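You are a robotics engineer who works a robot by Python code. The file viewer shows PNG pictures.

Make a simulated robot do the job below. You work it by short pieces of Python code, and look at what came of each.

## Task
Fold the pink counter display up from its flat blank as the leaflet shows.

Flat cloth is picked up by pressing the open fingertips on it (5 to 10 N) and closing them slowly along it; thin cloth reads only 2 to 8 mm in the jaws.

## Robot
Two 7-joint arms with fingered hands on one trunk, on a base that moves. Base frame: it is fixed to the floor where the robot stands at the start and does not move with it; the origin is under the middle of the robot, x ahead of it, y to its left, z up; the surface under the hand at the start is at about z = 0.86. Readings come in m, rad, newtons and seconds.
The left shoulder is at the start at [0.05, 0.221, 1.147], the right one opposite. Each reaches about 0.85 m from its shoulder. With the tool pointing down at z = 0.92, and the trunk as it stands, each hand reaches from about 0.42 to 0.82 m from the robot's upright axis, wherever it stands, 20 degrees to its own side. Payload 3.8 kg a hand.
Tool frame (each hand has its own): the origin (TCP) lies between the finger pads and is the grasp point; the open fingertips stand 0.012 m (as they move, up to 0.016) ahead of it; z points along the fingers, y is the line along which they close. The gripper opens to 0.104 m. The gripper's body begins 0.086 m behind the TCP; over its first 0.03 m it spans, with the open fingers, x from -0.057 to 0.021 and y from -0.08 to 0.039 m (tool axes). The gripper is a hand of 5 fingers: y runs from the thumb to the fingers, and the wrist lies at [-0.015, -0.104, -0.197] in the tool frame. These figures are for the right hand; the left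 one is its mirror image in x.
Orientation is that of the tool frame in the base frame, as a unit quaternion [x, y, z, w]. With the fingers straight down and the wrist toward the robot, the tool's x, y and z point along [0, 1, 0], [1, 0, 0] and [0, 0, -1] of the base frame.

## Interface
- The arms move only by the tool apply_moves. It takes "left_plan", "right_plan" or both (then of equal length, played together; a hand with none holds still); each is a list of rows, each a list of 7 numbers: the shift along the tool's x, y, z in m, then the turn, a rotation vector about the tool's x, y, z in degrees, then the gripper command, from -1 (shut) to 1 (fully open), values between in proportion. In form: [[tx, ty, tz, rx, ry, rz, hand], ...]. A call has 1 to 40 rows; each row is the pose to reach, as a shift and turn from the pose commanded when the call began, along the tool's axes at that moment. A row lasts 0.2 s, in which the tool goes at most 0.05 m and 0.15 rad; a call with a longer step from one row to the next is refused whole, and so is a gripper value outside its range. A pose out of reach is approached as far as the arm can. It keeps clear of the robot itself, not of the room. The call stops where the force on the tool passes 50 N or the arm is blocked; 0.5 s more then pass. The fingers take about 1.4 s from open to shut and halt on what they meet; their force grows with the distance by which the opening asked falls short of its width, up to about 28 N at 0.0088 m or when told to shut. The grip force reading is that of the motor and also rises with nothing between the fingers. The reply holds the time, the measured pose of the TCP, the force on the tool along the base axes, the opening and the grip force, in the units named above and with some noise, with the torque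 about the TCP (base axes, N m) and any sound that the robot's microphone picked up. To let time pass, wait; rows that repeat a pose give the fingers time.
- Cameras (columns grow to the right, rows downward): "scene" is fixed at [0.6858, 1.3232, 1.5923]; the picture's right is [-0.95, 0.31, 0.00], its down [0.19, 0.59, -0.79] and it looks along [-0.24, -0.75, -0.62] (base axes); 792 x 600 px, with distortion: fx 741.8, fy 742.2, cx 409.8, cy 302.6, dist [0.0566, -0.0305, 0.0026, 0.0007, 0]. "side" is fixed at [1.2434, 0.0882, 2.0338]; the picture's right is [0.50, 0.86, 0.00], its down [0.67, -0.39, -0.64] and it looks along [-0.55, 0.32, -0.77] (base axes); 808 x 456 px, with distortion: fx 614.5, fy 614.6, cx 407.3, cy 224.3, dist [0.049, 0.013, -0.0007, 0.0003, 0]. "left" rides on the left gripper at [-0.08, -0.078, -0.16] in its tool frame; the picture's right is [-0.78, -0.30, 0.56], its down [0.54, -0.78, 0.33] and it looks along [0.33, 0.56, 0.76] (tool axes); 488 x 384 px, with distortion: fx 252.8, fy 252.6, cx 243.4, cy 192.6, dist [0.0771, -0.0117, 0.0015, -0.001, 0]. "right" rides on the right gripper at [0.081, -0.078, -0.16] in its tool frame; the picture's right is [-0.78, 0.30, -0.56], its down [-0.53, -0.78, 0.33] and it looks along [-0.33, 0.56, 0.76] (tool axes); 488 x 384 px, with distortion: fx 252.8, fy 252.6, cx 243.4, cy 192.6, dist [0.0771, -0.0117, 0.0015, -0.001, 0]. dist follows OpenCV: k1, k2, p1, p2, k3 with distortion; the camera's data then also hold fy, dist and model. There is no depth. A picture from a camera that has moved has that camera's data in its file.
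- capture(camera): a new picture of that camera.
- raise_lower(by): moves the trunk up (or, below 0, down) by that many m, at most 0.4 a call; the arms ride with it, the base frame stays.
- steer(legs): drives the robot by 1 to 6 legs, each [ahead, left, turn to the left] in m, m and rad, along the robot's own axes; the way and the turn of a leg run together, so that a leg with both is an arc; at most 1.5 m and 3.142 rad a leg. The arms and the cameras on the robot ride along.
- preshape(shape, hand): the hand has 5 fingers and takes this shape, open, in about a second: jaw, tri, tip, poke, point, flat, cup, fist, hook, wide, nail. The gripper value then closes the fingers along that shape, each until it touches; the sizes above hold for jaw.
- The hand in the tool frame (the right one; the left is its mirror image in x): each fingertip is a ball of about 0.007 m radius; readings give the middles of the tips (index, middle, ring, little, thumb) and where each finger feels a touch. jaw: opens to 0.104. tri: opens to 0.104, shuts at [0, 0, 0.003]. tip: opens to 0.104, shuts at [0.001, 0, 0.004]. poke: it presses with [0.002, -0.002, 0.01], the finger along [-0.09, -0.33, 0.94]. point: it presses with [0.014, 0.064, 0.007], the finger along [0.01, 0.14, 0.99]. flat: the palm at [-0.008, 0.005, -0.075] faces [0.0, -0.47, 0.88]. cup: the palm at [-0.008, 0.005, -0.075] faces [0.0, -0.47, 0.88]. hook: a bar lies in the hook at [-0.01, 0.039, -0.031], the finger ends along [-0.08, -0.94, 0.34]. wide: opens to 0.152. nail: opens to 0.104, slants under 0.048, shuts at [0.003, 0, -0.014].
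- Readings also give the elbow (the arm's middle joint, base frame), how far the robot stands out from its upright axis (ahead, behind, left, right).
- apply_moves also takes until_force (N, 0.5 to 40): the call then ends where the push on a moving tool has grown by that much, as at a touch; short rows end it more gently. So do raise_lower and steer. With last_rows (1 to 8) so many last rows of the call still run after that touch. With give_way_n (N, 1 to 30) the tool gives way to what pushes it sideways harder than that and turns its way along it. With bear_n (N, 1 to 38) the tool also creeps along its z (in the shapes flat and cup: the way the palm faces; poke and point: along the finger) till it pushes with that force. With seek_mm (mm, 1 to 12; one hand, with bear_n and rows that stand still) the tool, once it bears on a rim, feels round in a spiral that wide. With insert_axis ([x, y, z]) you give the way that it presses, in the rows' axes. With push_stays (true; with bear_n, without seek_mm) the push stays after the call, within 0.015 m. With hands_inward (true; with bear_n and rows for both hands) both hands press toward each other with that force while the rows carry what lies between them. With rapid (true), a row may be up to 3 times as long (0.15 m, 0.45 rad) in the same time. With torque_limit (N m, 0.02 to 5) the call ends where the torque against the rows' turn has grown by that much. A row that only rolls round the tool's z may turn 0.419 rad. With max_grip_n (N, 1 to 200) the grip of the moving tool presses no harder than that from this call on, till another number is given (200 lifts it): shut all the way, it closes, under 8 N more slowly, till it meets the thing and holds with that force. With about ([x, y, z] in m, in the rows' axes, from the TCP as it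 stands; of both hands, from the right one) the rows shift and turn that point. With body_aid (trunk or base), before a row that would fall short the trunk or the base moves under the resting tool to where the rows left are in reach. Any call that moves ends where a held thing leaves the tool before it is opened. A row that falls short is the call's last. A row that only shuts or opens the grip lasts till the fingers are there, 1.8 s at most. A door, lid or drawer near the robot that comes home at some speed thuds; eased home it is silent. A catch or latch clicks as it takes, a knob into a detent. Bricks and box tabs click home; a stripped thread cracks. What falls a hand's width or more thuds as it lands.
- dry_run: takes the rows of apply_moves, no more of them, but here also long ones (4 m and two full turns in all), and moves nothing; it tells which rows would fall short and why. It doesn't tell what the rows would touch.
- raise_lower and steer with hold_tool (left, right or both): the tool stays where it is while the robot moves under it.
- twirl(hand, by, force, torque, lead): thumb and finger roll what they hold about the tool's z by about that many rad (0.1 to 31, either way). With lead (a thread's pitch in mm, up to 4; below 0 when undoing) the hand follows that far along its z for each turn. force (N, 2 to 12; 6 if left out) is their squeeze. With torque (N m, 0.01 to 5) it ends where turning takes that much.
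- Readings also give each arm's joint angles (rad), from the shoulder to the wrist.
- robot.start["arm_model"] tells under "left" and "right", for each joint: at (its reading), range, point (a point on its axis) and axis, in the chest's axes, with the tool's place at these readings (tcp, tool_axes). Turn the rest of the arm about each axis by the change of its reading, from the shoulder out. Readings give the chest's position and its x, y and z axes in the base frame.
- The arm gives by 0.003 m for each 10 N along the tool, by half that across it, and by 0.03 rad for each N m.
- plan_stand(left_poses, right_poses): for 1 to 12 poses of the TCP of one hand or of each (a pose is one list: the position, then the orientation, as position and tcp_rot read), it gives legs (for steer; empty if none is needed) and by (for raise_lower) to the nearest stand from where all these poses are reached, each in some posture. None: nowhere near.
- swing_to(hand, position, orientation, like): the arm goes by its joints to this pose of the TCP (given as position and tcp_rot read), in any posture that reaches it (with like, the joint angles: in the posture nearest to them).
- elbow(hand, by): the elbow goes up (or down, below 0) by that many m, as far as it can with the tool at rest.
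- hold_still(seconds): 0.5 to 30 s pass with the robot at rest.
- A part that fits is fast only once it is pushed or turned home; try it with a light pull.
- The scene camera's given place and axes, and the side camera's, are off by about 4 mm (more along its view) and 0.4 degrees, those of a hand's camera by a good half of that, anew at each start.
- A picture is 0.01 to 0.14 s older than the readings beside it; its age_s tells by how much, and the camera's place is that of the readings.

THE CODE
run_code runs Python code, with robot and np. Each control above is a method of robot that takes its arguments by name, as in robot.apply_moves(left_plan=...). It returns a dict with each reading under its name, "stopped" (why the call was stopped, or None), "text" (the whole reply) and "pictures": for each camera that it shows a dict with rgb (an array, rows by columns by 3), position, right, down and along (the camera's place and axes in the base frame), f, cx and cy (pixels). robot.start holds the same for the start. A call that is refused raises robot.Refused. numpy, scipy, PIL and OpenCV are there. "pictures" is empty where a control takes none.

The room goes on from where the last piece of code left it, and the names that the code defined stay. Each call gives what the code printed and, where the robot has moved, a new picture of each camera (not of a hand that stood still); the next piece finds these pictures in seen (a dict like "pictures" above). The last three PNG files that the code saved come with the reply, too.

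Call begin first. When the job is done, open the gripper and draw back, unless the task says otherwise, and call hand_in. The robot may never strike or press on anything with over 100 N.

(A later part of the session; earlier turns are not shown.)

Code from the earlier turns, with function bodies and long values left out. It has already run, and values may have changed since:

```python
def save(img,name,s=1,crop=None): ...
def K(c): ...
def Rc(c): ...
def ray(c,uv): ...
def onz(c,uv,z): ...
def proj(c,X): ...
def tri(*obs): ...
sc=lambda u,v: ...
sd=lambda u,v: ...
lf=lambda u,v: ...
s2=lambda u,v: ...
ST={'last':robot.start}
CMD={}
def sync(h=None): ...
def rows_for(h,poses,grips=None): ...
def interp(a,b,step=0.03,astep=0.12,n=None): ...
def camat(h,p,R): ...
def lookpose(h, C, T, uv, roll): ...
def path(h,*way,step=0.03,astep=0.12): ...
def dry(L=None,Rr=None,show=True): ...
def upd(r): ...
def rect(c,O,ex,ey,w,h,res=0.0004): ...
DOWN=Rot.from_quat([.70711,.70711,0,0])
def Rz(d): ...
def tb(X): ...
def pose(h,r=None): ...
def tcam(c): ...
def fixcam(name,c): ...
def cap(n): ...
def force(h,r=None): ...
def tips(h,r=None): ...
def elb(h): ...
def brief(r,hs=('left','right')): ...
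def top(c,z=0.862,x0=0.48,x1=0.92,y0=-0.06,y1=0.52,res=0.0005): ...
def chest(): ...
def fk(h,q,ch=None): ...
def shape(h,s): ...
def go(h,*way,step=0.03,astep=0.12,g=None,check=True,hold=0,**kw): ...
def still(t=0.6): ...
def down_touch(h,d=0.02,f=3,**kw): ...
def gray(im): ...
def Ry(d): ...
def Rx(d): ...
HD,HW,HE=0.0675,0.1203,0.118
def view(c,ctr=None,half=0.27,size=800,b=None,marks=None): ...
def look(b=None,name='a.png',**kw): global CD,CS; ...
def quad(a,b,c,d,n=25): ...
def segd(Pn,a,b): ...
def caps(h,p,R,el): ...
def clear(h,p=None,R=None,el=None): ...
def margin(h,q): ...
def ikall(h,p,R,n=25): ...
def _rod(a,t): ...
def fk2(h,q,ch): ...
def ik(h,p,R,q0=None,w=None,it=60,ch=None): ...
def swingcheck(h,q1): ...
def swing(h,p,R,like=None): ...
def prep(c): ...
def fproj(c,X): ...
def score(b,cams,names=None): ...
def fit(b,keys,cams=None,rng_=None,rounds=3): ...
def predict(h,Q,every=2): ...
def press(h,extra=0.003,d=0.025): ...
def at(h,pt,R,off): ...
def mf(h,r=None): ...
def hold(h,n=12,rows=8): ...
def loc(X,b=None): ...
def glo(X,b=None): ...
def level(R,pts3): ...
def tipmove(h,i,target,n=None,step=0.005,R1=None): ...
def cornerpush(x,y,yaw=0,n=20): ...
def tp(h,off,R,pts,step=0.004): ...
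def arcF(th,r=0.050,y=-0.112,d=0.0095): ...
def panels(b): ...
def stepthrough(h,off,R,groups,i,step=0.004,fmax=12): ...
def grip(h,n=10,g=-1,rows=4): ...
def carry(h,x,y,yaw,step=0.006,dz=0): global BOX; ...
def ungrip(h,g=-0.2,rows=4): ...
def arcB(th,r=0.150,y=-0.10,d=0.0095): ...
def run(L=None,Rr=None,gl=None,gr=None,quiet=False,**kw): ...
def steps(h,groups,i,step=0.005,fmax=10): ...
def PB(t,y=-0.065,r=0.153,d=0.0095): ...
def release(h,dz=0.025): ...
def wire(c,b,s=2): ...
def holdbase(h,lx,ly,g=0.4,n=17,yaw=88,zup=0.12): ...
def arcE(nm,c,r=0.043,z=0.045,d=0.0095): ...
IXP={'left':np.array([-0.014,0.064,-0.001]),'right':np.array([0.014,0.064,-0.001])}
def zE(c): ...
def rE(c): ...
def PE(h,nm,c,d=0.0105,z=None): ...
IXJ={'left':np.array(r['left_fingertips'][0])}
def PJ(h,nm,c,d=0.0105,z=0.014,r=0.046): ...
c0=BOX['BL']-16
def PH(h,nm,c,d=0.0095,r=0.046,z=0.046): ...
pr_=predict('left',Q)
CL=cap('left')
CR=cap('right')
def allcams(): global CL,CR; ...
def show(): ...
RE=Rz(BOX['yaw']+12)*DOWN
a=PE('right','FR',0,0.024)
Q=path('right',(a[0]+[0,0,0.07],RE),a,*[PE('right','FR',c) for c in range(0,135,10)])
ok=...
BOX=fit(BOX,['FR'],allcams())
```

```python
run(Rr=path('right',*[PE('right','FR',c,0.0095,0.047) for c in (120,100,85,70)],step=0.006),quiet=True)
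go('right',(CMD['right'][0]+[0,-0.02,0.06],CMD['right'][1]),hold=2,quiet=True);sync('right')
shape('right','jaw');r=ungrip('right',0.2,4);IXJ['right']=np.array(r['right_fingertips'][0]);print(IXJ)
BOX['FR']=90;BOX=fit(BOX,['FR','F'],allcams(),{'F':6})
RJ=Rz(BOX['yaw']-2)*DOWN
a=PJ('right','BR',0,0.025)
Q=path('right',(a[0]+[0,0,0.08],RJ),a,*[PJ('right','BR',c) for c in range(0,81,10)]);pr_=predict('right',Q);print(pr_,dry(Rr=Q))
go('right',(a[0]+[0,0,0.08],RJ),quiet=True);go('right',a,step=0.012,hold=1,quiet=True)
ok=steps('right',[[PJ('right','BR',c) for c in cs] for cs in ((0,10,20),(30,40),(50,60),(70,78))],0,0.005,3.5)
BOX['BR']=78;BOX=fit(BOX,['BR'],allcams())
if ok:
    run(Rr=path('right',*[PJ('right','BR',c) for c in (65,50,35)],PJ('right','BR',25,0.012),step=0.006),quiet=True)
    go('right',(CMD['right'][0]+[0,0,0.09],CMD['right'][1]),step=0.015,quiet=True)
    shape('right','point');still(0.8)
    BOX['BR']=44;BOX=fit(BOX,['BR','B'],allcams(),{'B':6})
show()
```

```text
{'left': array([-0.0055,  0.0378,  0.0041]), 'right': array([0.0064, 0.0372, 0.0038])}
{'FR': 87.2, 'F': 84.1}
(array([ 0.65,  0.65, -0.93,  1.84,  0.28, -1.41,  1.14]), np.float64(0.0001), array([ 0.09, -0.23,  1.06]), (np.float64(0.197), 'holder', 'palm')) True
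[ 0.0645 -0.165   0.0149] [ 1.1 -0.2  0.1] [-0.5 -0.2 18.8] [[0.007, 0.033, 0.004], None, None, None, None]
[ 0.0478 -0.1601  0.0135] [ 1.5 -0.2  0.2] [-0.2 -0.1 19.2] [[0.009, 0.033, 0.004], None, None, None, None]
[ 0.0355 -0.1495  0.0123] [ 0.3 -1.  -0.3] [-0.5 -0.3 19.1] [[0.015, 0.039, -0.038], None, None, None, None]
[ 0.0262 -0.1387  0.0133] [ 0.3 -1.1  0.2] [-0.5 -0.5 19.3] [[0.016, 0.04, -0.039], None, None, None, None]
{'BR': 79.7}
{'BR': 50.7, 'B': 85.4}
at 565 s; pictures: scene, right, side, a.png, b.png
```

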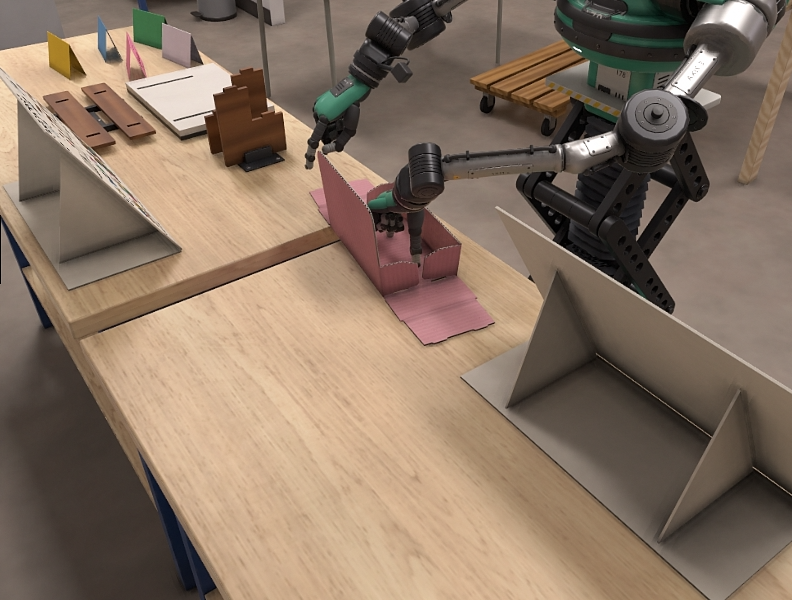

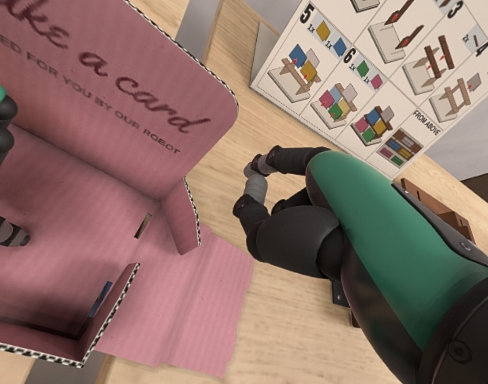

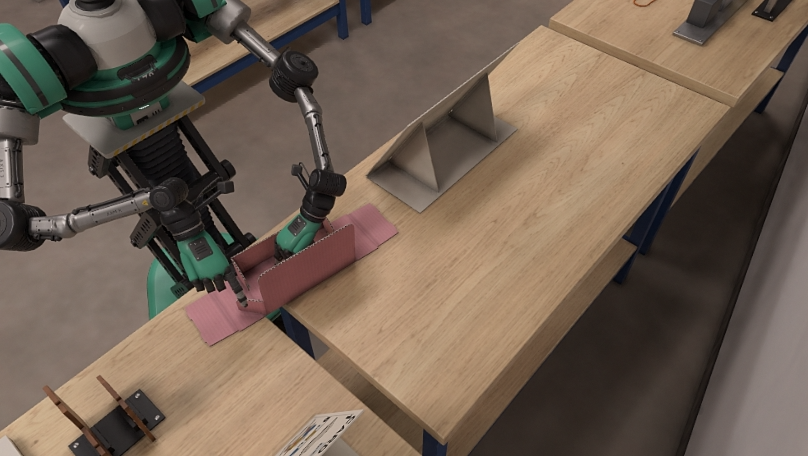

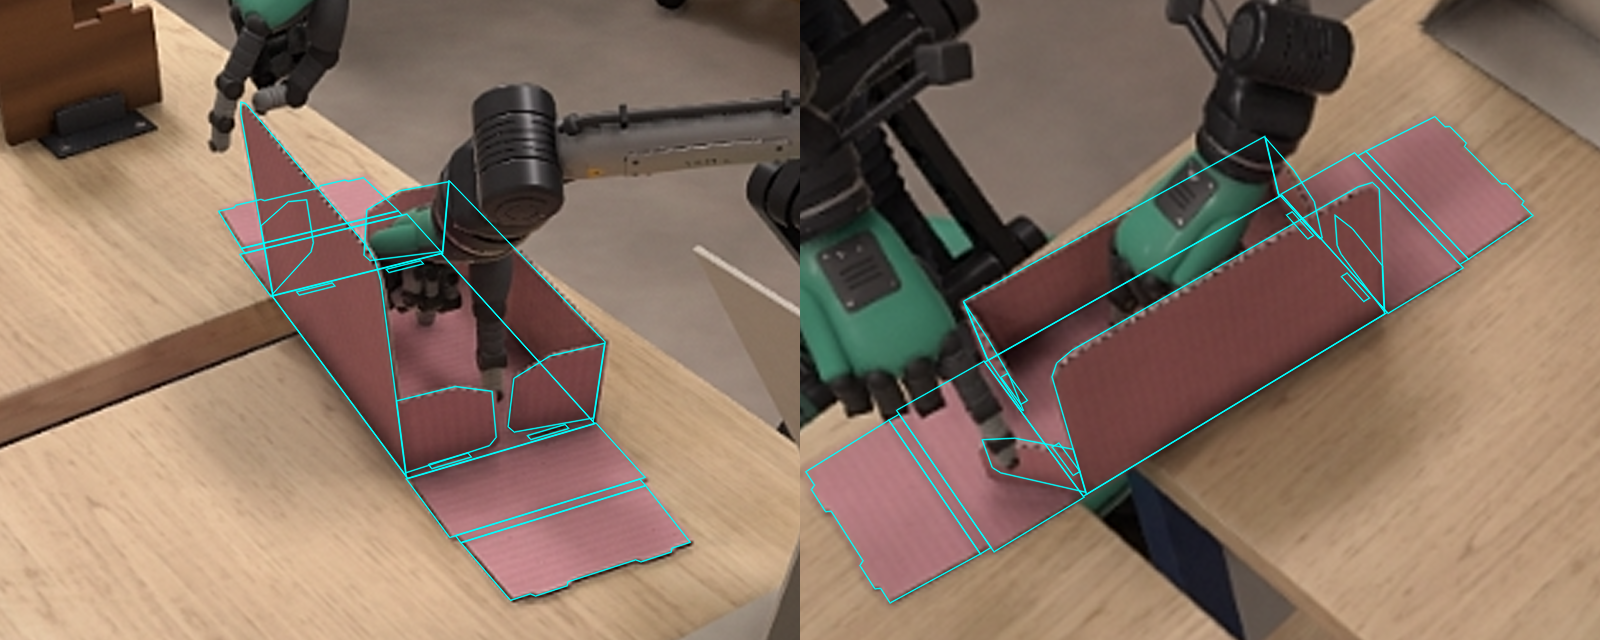

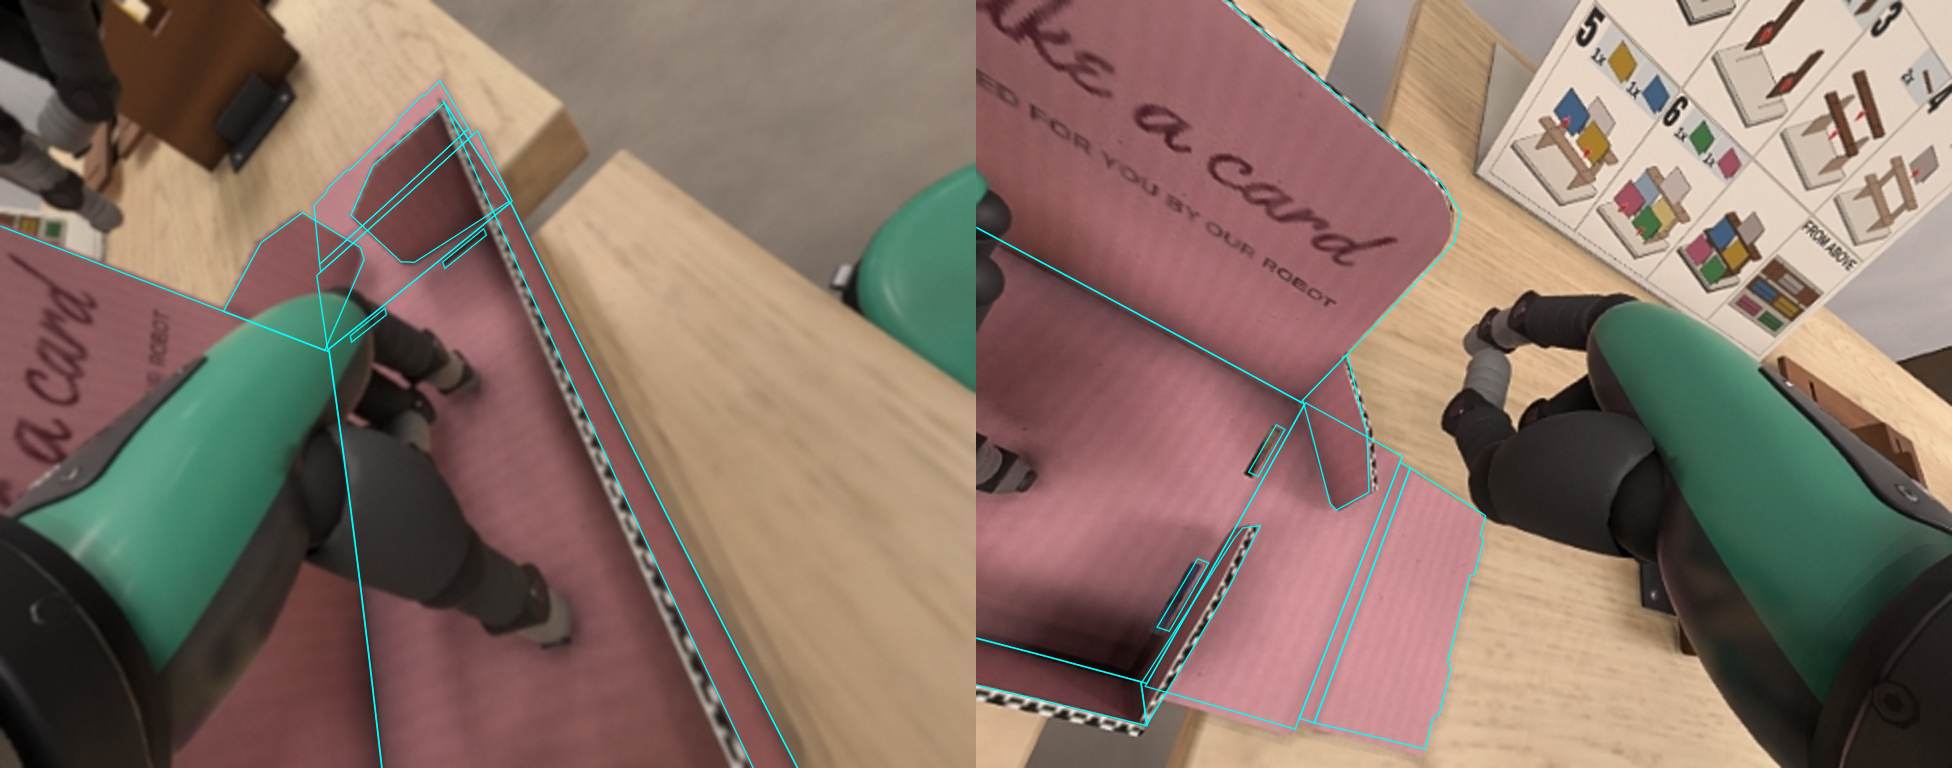

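```python
RE=Rz(BOX['yaw']+8)*DOWN
a=PH('right','BR',33)
go('right',(a[0]+[0,0,0.06],RE),quiet=True);go('right',a,step=0.012,hold=1,quiet=True)
ok=steps('right',[[PH('right','BR',c) for c in cs] for cs in ((45,55,65),(75,85),(95,105),(115,125),(131,137))],0,0.005,3.5)
run(Rr=path('right',*[PH('right','BR',c) for c in (122,105,90,75)],step=0.006),quiet=True)
if ok:
    go('right',PH('right','FR',75),step=0.01,quiet=True)
    ok=steps('right',[[PH('right','FR',c) for c in cs] for cs in ((90,105,120),(130,138))],0,0.005,3.5)
    run(Rr=path('right',*[PH('right','FR',c) for c in (122,105,90,75)],step=0.006),quiet=True)
go('right',(CMD['right'][0]+[0.03,-0.01,0.07],CMD['right'][1]),step=0.015,hold=2,quiet=True)
BOX.update(BR=90,FR=90);BOX=fit(BOX,['B','BR','F','FR'],allcams(),{'B':6,'F':6,'FR':10});show()
```

```text
[ 0.0304 -0.1449  0.0446] [ 0.4 -0.1 -0.2] [-0.9  0.1 18.8] [[0.02, 0.06, -0.007], None, None, None, None]
[ 0.0217 -0.1317  0.0439] [ 0.3 -0.4  0.2] [-0.4 -0.4 18.7] [[0.02, 0.061, -0.004], None, None, None, None]
[ 0.0198 -0.1156  0.045 ] [-0.1 -0.9  0. ] [-0.2 -0.3 18.5] [[0.019, 0.066, -0.002], None, None, None, None]
[ 0.0245 -0.0972  0.0454] [-0.5 -0.9 -0.4] [-0.1  0.3 18.7] [[0.02, 0.068, -0.003], None, None, None, None]
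[ 0.0288 -0.0891  0.0459] [-0.3 -0.3  0.2] [ 0.1 -0.2 18.5] [[0.02, 0.069, -0.003], None, None, None, None]
[-0.0217 -0.1019  0.0442] [-0.  -0.6 -0.1] [-0.6  0.  19. ] [[0.02, 0.06, -0.006], None, None, None, None]
[-0.03   -0.0903  0.0451] [ 0.3 -1.   0.4] [-0.2  0.  18.9] [[0.019, 0.057, -0.004], None, None, None, None]
{'B': 86.3, 'BR': 91.1, 'F': 82.2, 'FR': 95.3}
at 589 s; pictures: scene, right, side, a.png, b.png
```

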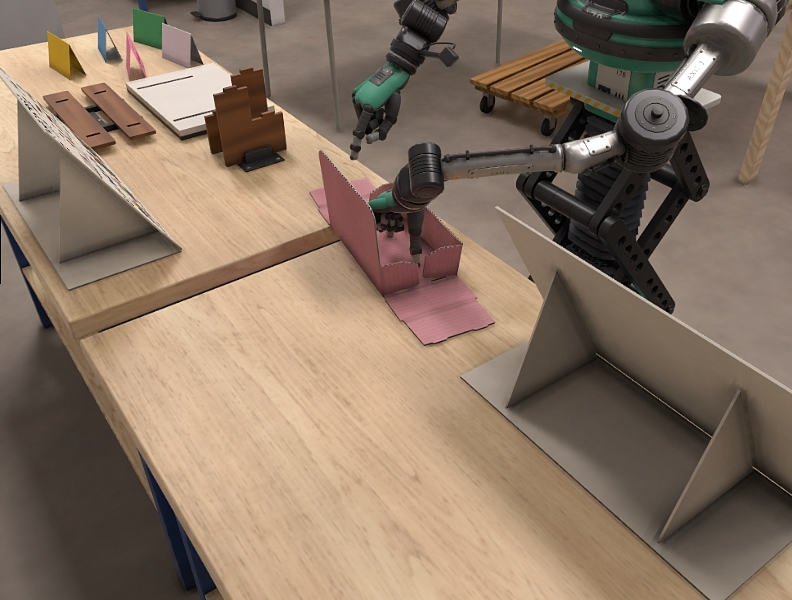

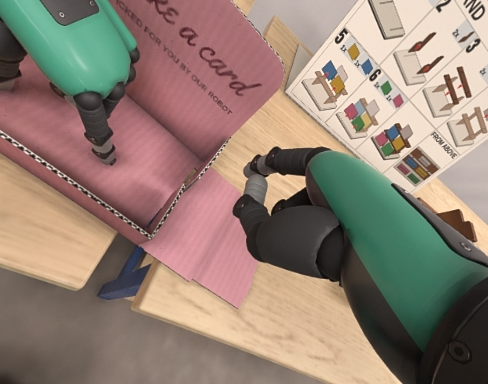

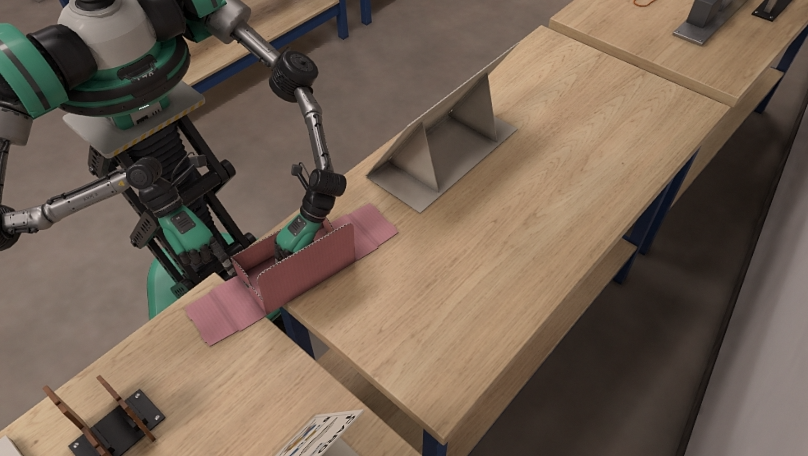

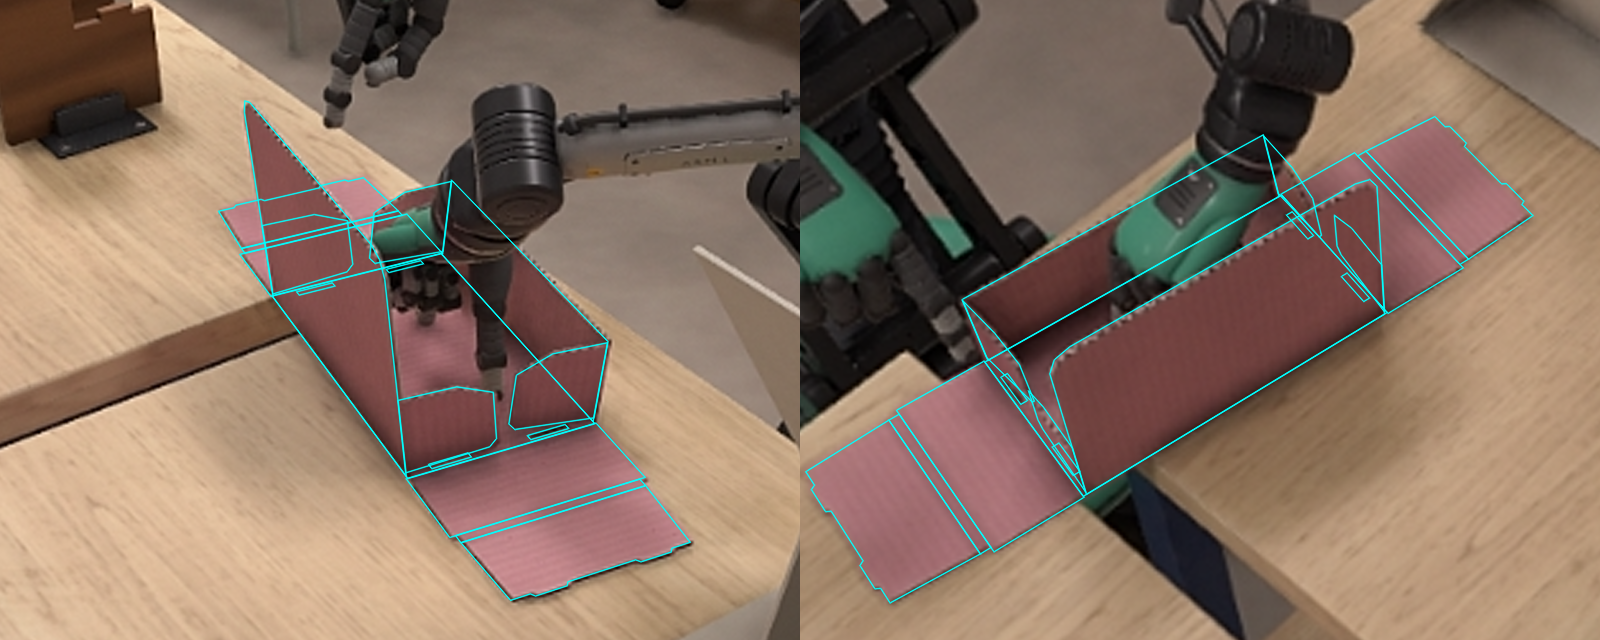

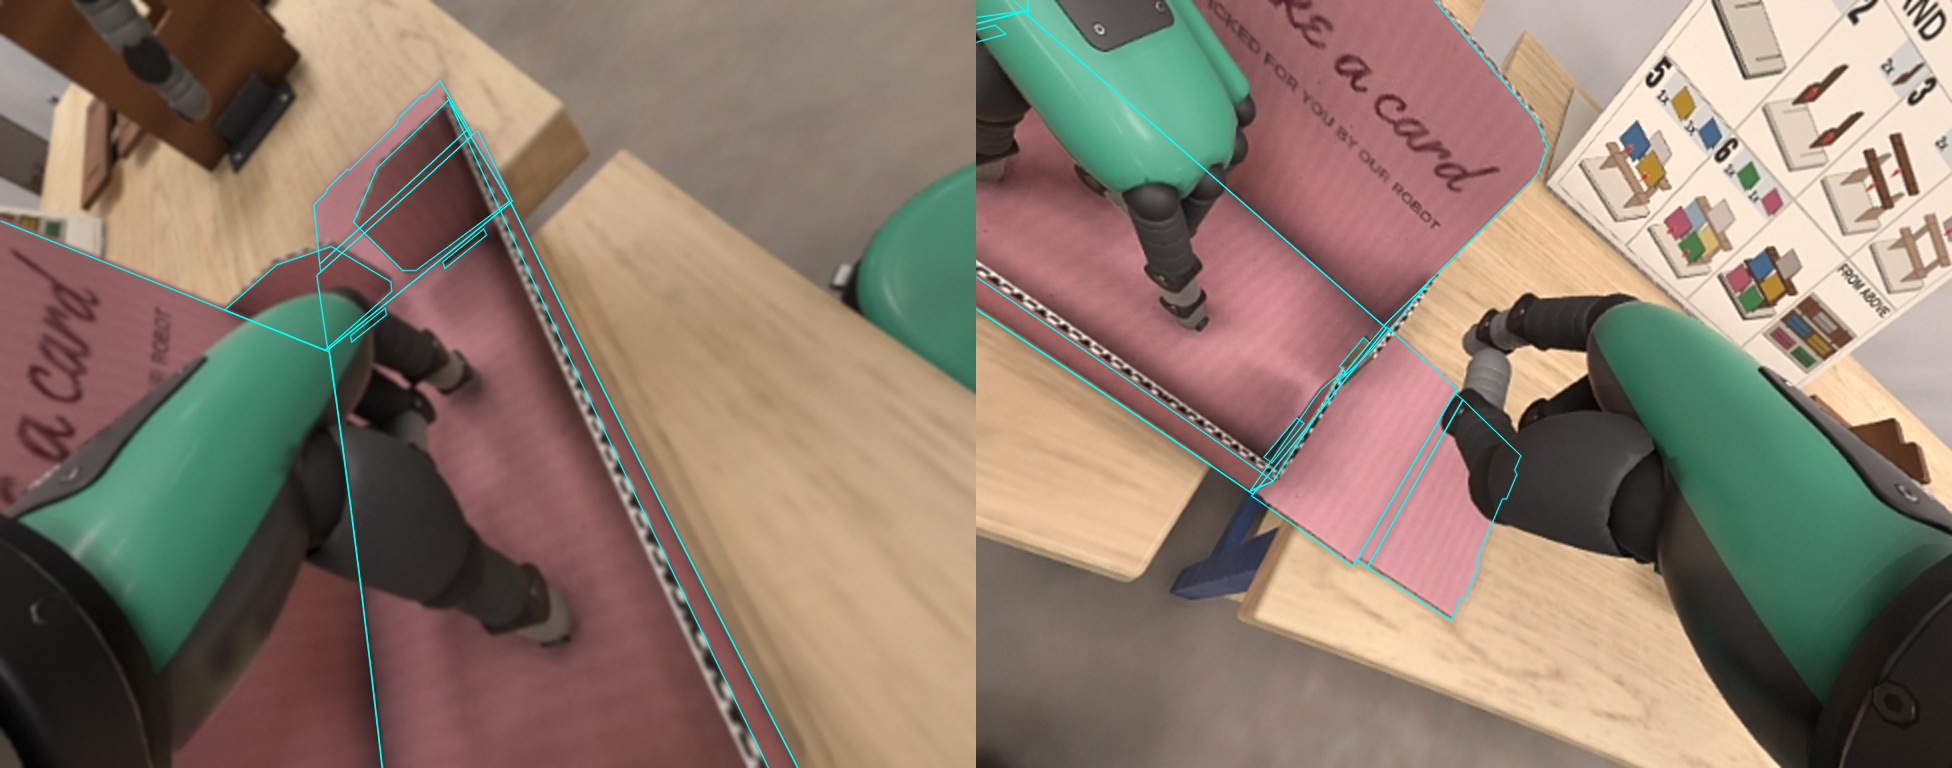

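```python
def liftout(h,dz=0.13):
    release(h,0.02);go(h,(CMD[h][0]+[0,0,dz],CMD[h][1]),step=0.02,hold=1,quiet=True);sync(h)
liftout('left')
go('left',((0.40,0.36,1.12),Rz(-50)*DOWN),quiet=True);print(clear('left'))
go('right',(CMD['right'][0]+[-0.03,0,0.04],CMD['right'][1]),quiet=True)
shape('right','jaw')
def pinchfront(h,ly=0.005):
    s=1 if h=='right' else -1
    RG=Rz(BOX['yaw']+4*s)*DOWN
    pw=glo([-HD-0.001,ly*s,0.040])
    go(h,(pw+[0,0,0.075],RG),g=-0.15,hold=2,quiet=True)
    go(h,(pw,RG),step=0.01,quiet=True)
    return grip(h,10,rows=8)
look();BOX=fit(BOX,['yaw','x','y'],rng_={'yaw':2})
pinchfront('right')
look();BOX=fit(BOX,['yaw','x','y','F'],rng_={'yaw':5,'F':8})
carry('right',0.435,0.18,-36)
look();BOX=fit(BOX,['yaw','x','y','F','B'],rng_={'yaw':6,'F':8,'B':5});look(BOX)
```

```text
! STOP stopped in row 5 (left hand): the held thing left the tool; the commanded pose is now the measured one
(np.float64(0.119), 'leaflet', 'palm')
{'yaw': -10.5, 'x': 0.4529, 'y': 0.1464}
t=604.2 stop=None
 right p=[0.3869 0.1651 0.9014] F=[-0.5  1.2  1.6] w=0.0 elbow=[ 0.14 -0.13  1.05]
  | left_mean force: [-0.01, 0.06, 0.12]
  | right_mean force: [-0.08, 0.15, 0.37]
  | right_touch: [[0.0059, 0.0013, 0.0052], [-0.01, -0.0007, 0.0035], [-0.0275, -0.002, 0.0026], -, [-0.0001, -0.0032, 0.0028]]
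10.2
{'yaw': -10.6, 'x': 0.451, 'y': 0.1459, 'F': 85.2}
t=607.7 stop=None
 right p=[0.3842 0.2248 0.9011] F=[-1.   0.1  0.6] w=0.0 elbow=[ 0.15 -0.03  1.06]
  | left_mean force: [0.26, 0.08, 0.0]
  | right_mean force: [-0.38, -0.34, 0.84]
  | right_touch: [[0.0064, 0.0004, 0.0049], [-0.0099, -0.0007, 0.0034], [-0.0269, -0.0033, 0.0009], -, [0.0009, -0.0029, 0.0023]]
{'yaw': -38.3, 'x': 0.4332, 'y': 0.1776, 'F': 86.2, 'B': 87.0}
at 608 s; pictures: scene, right, left, side, a.png
```

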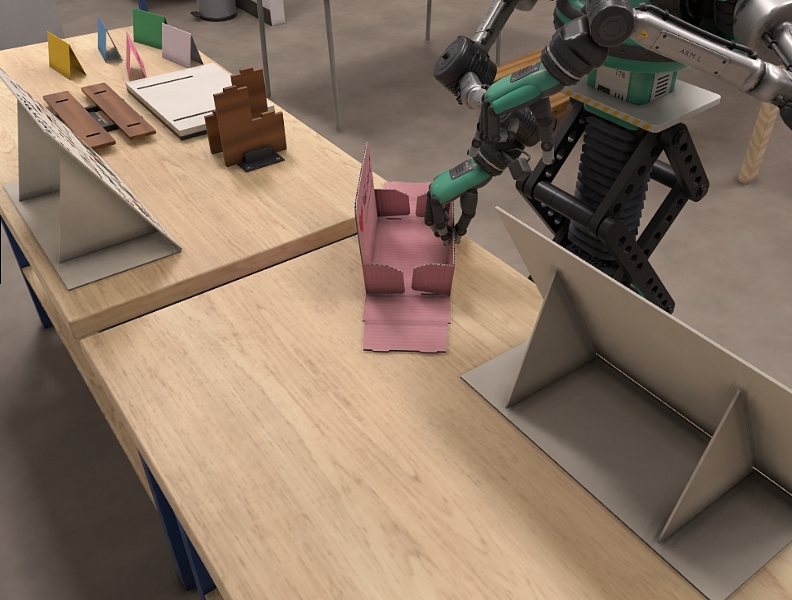

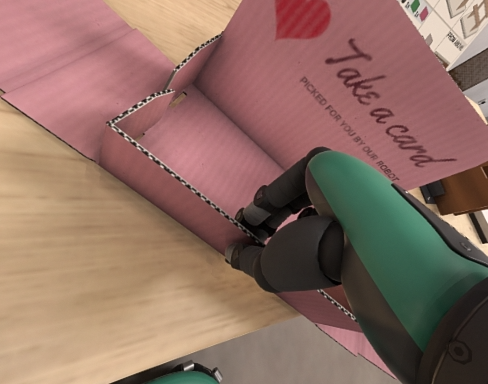

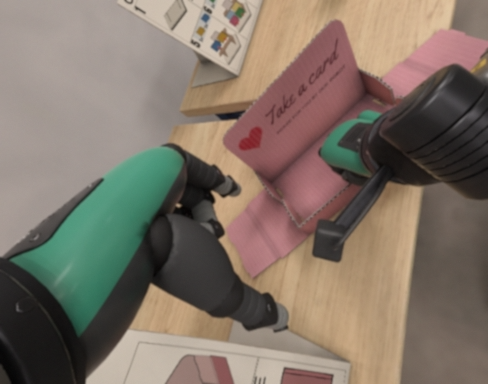

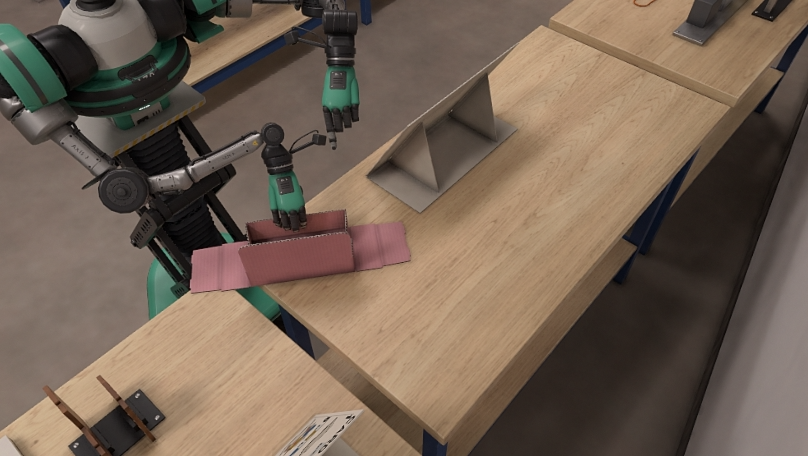

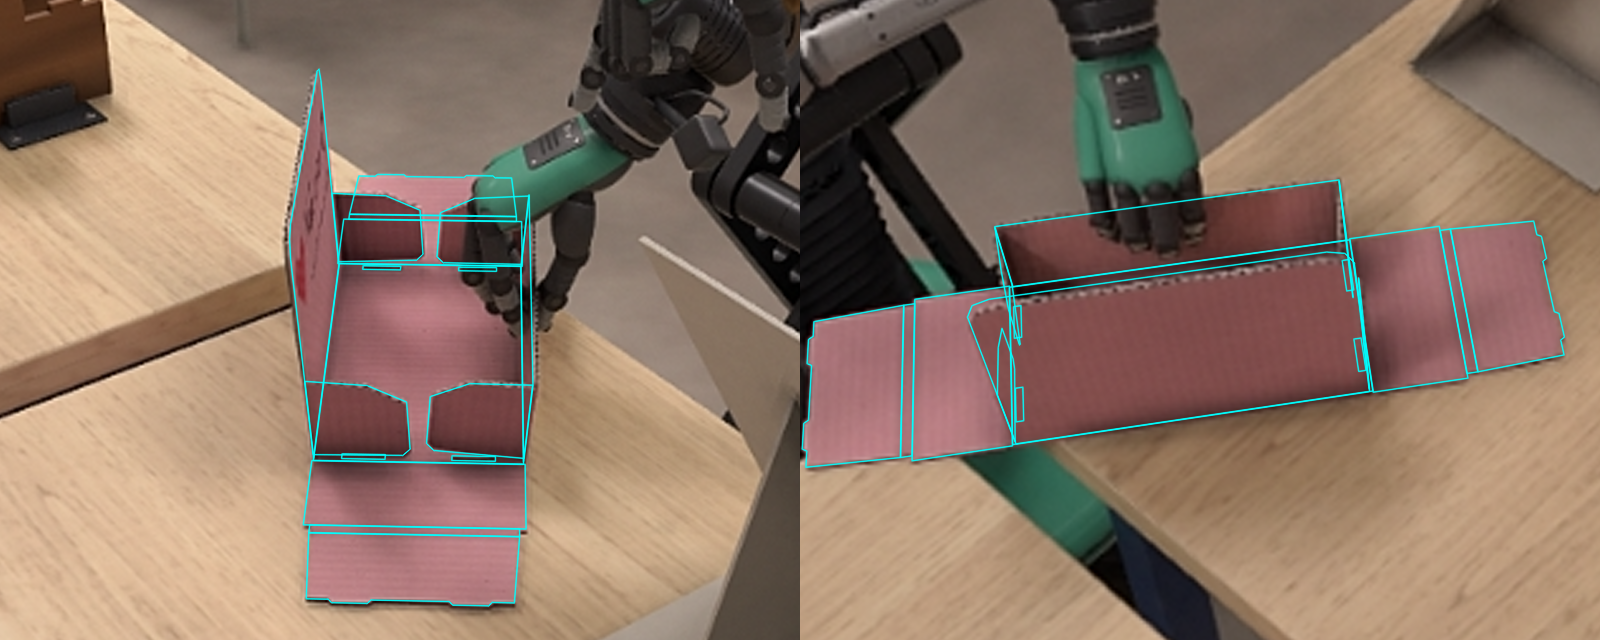

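```python
ungrip('right',-0.2)
go('right',(CMD['right'][0]+[0,0,0.085],CMD['right'][1]),step=0.015,quiet=True)
go('right',((0.30,0.05,1.02),Rz(10)*DOWN),((0.22,-0.08,0.98),Rz(52)*DOWN),quiet=True)
shape('right','flat');still(0.5);ft=np.array(ST['last']['right_fingertips']);MID=ft[1];print(ft)
BOX=fit(BOX,['yaw','x','y','F','B'],allcams(),rng_={'yaw':3,'F':8,'B':5});show()
def chain(sy,th,ph,s,x=0.0,d=0.0105,split=0.5):
    # ball centre on the outer face of the inner flap, s from its crease
    a=np.radians(th);a2=np.radians(th+ph*split);a3=np.radians(th+ph)
    o=HW+0.065*np.cos(a)+0.0075*np.cos(a2)+s*np.cos(a3)+d*np.sin(a3)
    z=0.065*np.sin(a)+0.0075*np.sin(a2)+s*np.sin(a3)-d*np.cos(a3)
    return glo([x,sy*o,z])
for yw in (70,80):
    R=Rz(BOX['yaw']-yw)*Ry(1)*DOWN;ph=glo([-0.018,0.035,0.012])
    Q=path('left',(ph+[0,0,0.13],R),(ph,R));print(yw,predict('left',Q),dry(L=Q))
RP=Rz(BOX['yaw']+90)*DOWN
pts_=[chain(-1,0,0,0.08,-0.015,0.013),chain(-1,0,0,0.05,-0.015,0.013)]+[chain(-1,t,min(0.8*t,28),0.04,-0.01) for t in range(10,91,10)]
print(np.array(pts_))
Q=tp('right',MID,RP,pts_,0.02);print(predict('right',Q),dry(Rr=Q))
```

```text
[[ 0.0122  0.0959 -0.0233]
 [-0.0109  0.1062 -0.0189]
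 [-0.033   0.0969 -0.0231]
 [-0.0553  0.076  -0.0358]
 [ 0.0396  0.0564 -0.0466]]
{'yaw': -38.1, 'x': 0.4337, 'y': 0.1762, 'F': 84.6, 'B': 86.8}
70 (array([ 1.1 ,  0.31, -1.1 ,  0.89,  1.64, -1.39, -1.49]), np.float64(0.0001), array([0.19, 0.44, 1.12]), (np.float64(0.113), 'leaflet', 'fore')) True
80 (array([ 1.15,  0.22, -1.13,  0.72,  1.66, -1.5 , -1.69]), np.float64(0.0001), array([0.2 , 0.41, 1.13]), (np.float64(0.121), 'leaflet', 'fore')) True
[[ 0.2534 -0.029   0.8495]
 [ 0.2719 -0.0054  0.8495]
 [ 0.282  -0.0007  0.878 ]
 [ 0.2859  0.0043  0.9033]
 [ 0.2935  0.014   0.9262]
 [ 0.3028  0.0257  0.9435]
 [ 0.3122  0.0377  0.956 ]
 [ 0.3228  0.0513  0.9656]
 [ 0.3343  0.0659  0.9721]
 [ 0.3463  0.0812  0.9753]
 [ 0.3585  0.0967  0.975 ]]
(array([ 0.84,  1.22, -1.08,  2.29,  1.13, -0.9 ,  0.14]), np.float64(0.0001), array([ 0.04, -0.34,  1.17]), (np.float64(0.234), 'holder', 'palm')) True
at 616 s; pictures: scene, right, side, a.png, b.png
```

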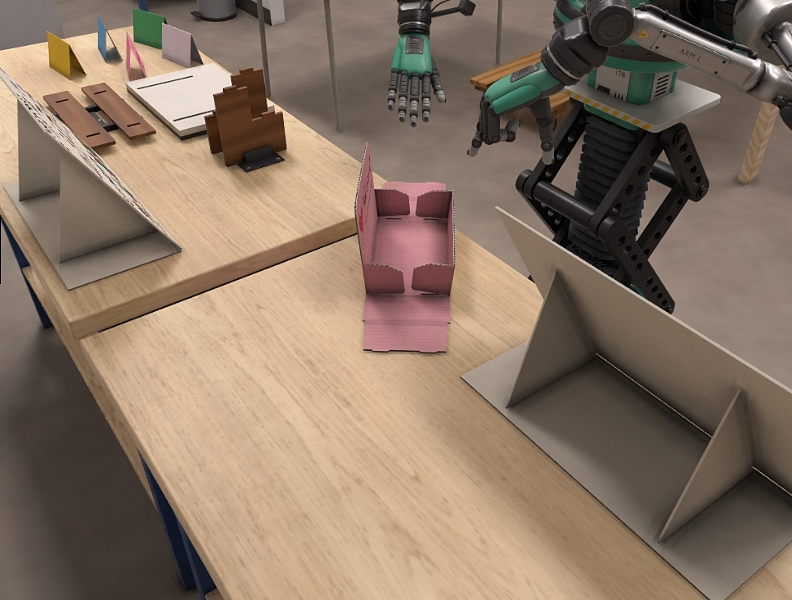

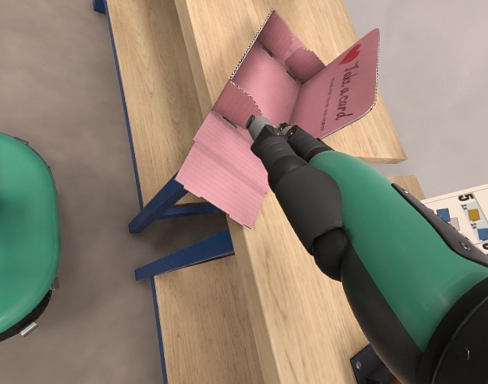

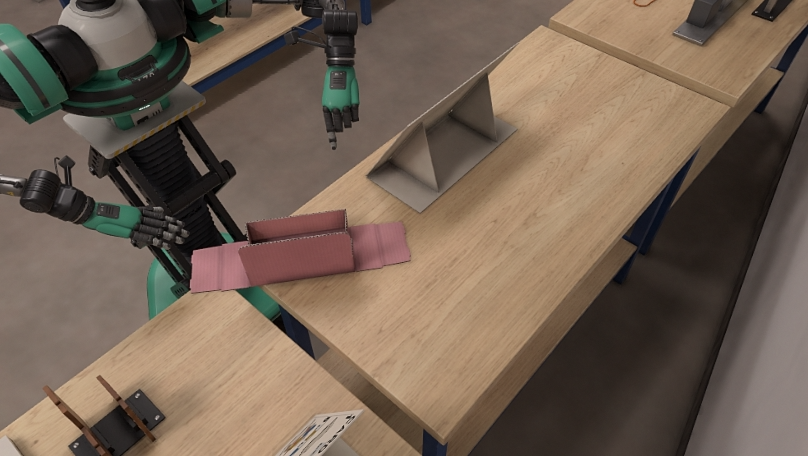

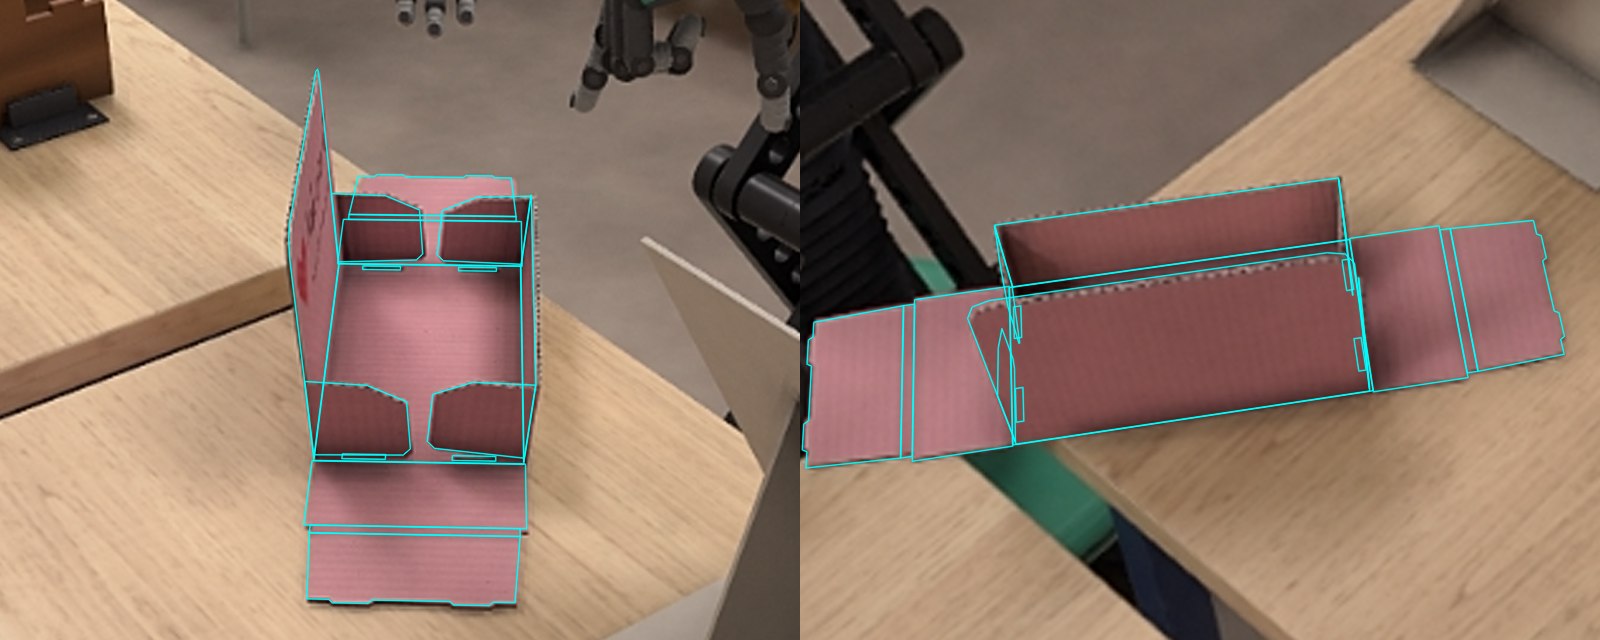

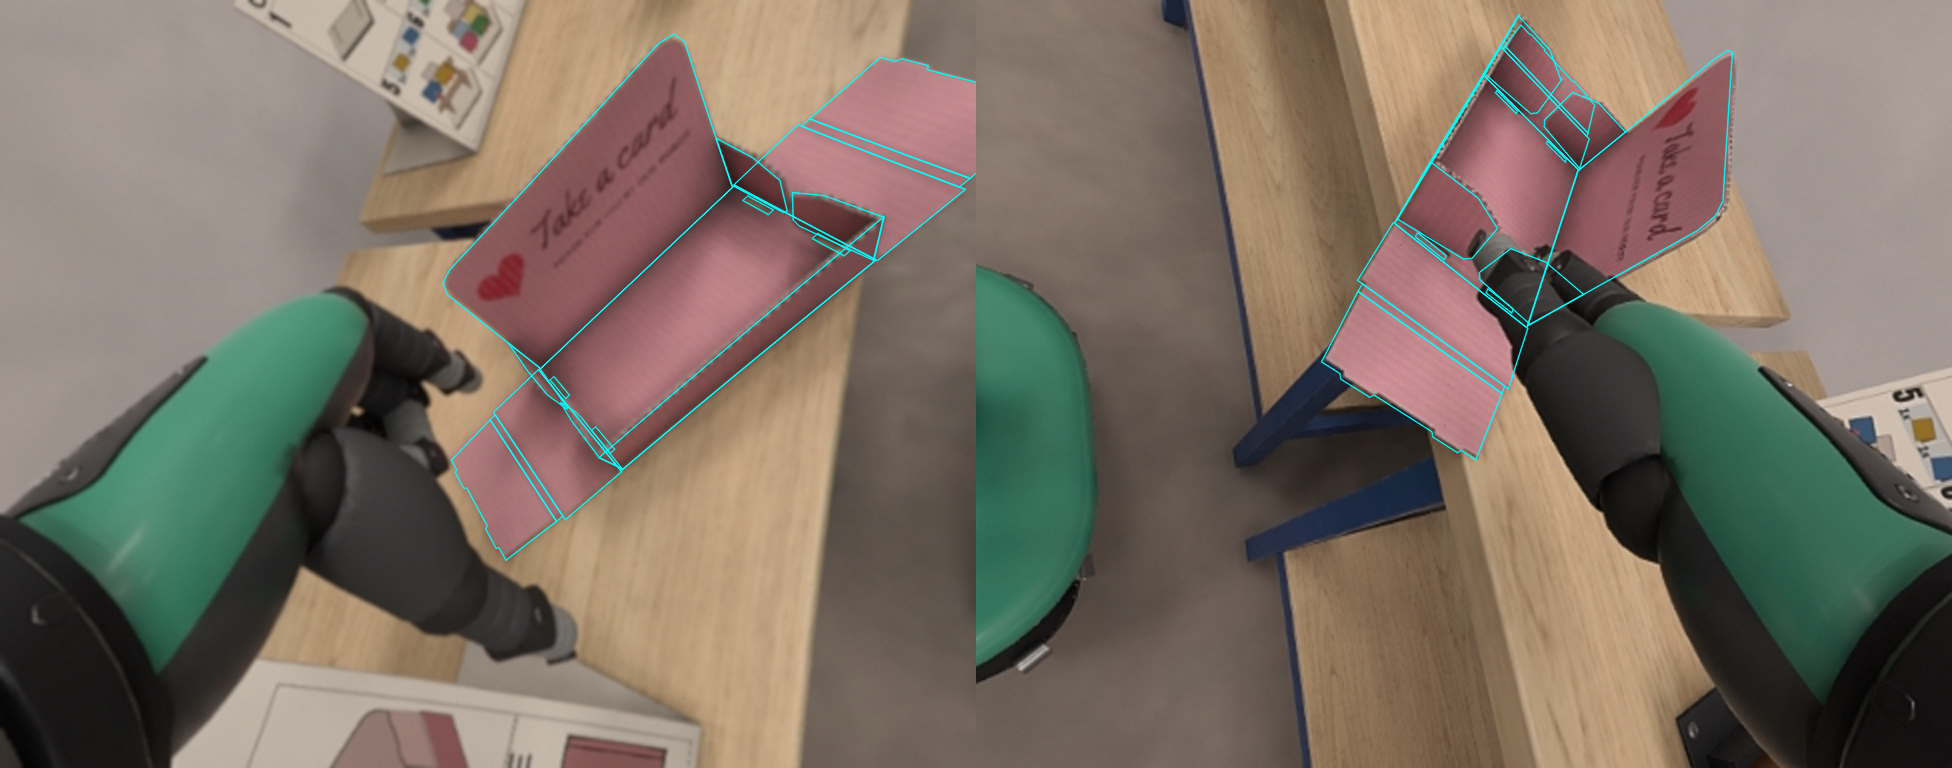

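```python
import inspect
print(BOX)
allcams(); show()
```

```text
{'x': 0.43368055555555557, 'y': 0.17622222222222222, 'yaw': -38.15, 'z': 0.8625, 'F': 84.6138888888889, 'B': 86.78472222222224, 'FL': 91.66666666666667, 'FR': 95.33333333333333, 'BL': 87.0, 'BR': 91.14583333333334, 'L': 0, 'R': 0, 'Ls': 0, 'Rs': 0, 'Li': 0, 'Ri': 0, 'pitch': 0, 'roll': 0}
at 616 s; pictures: a.png, b.png
```

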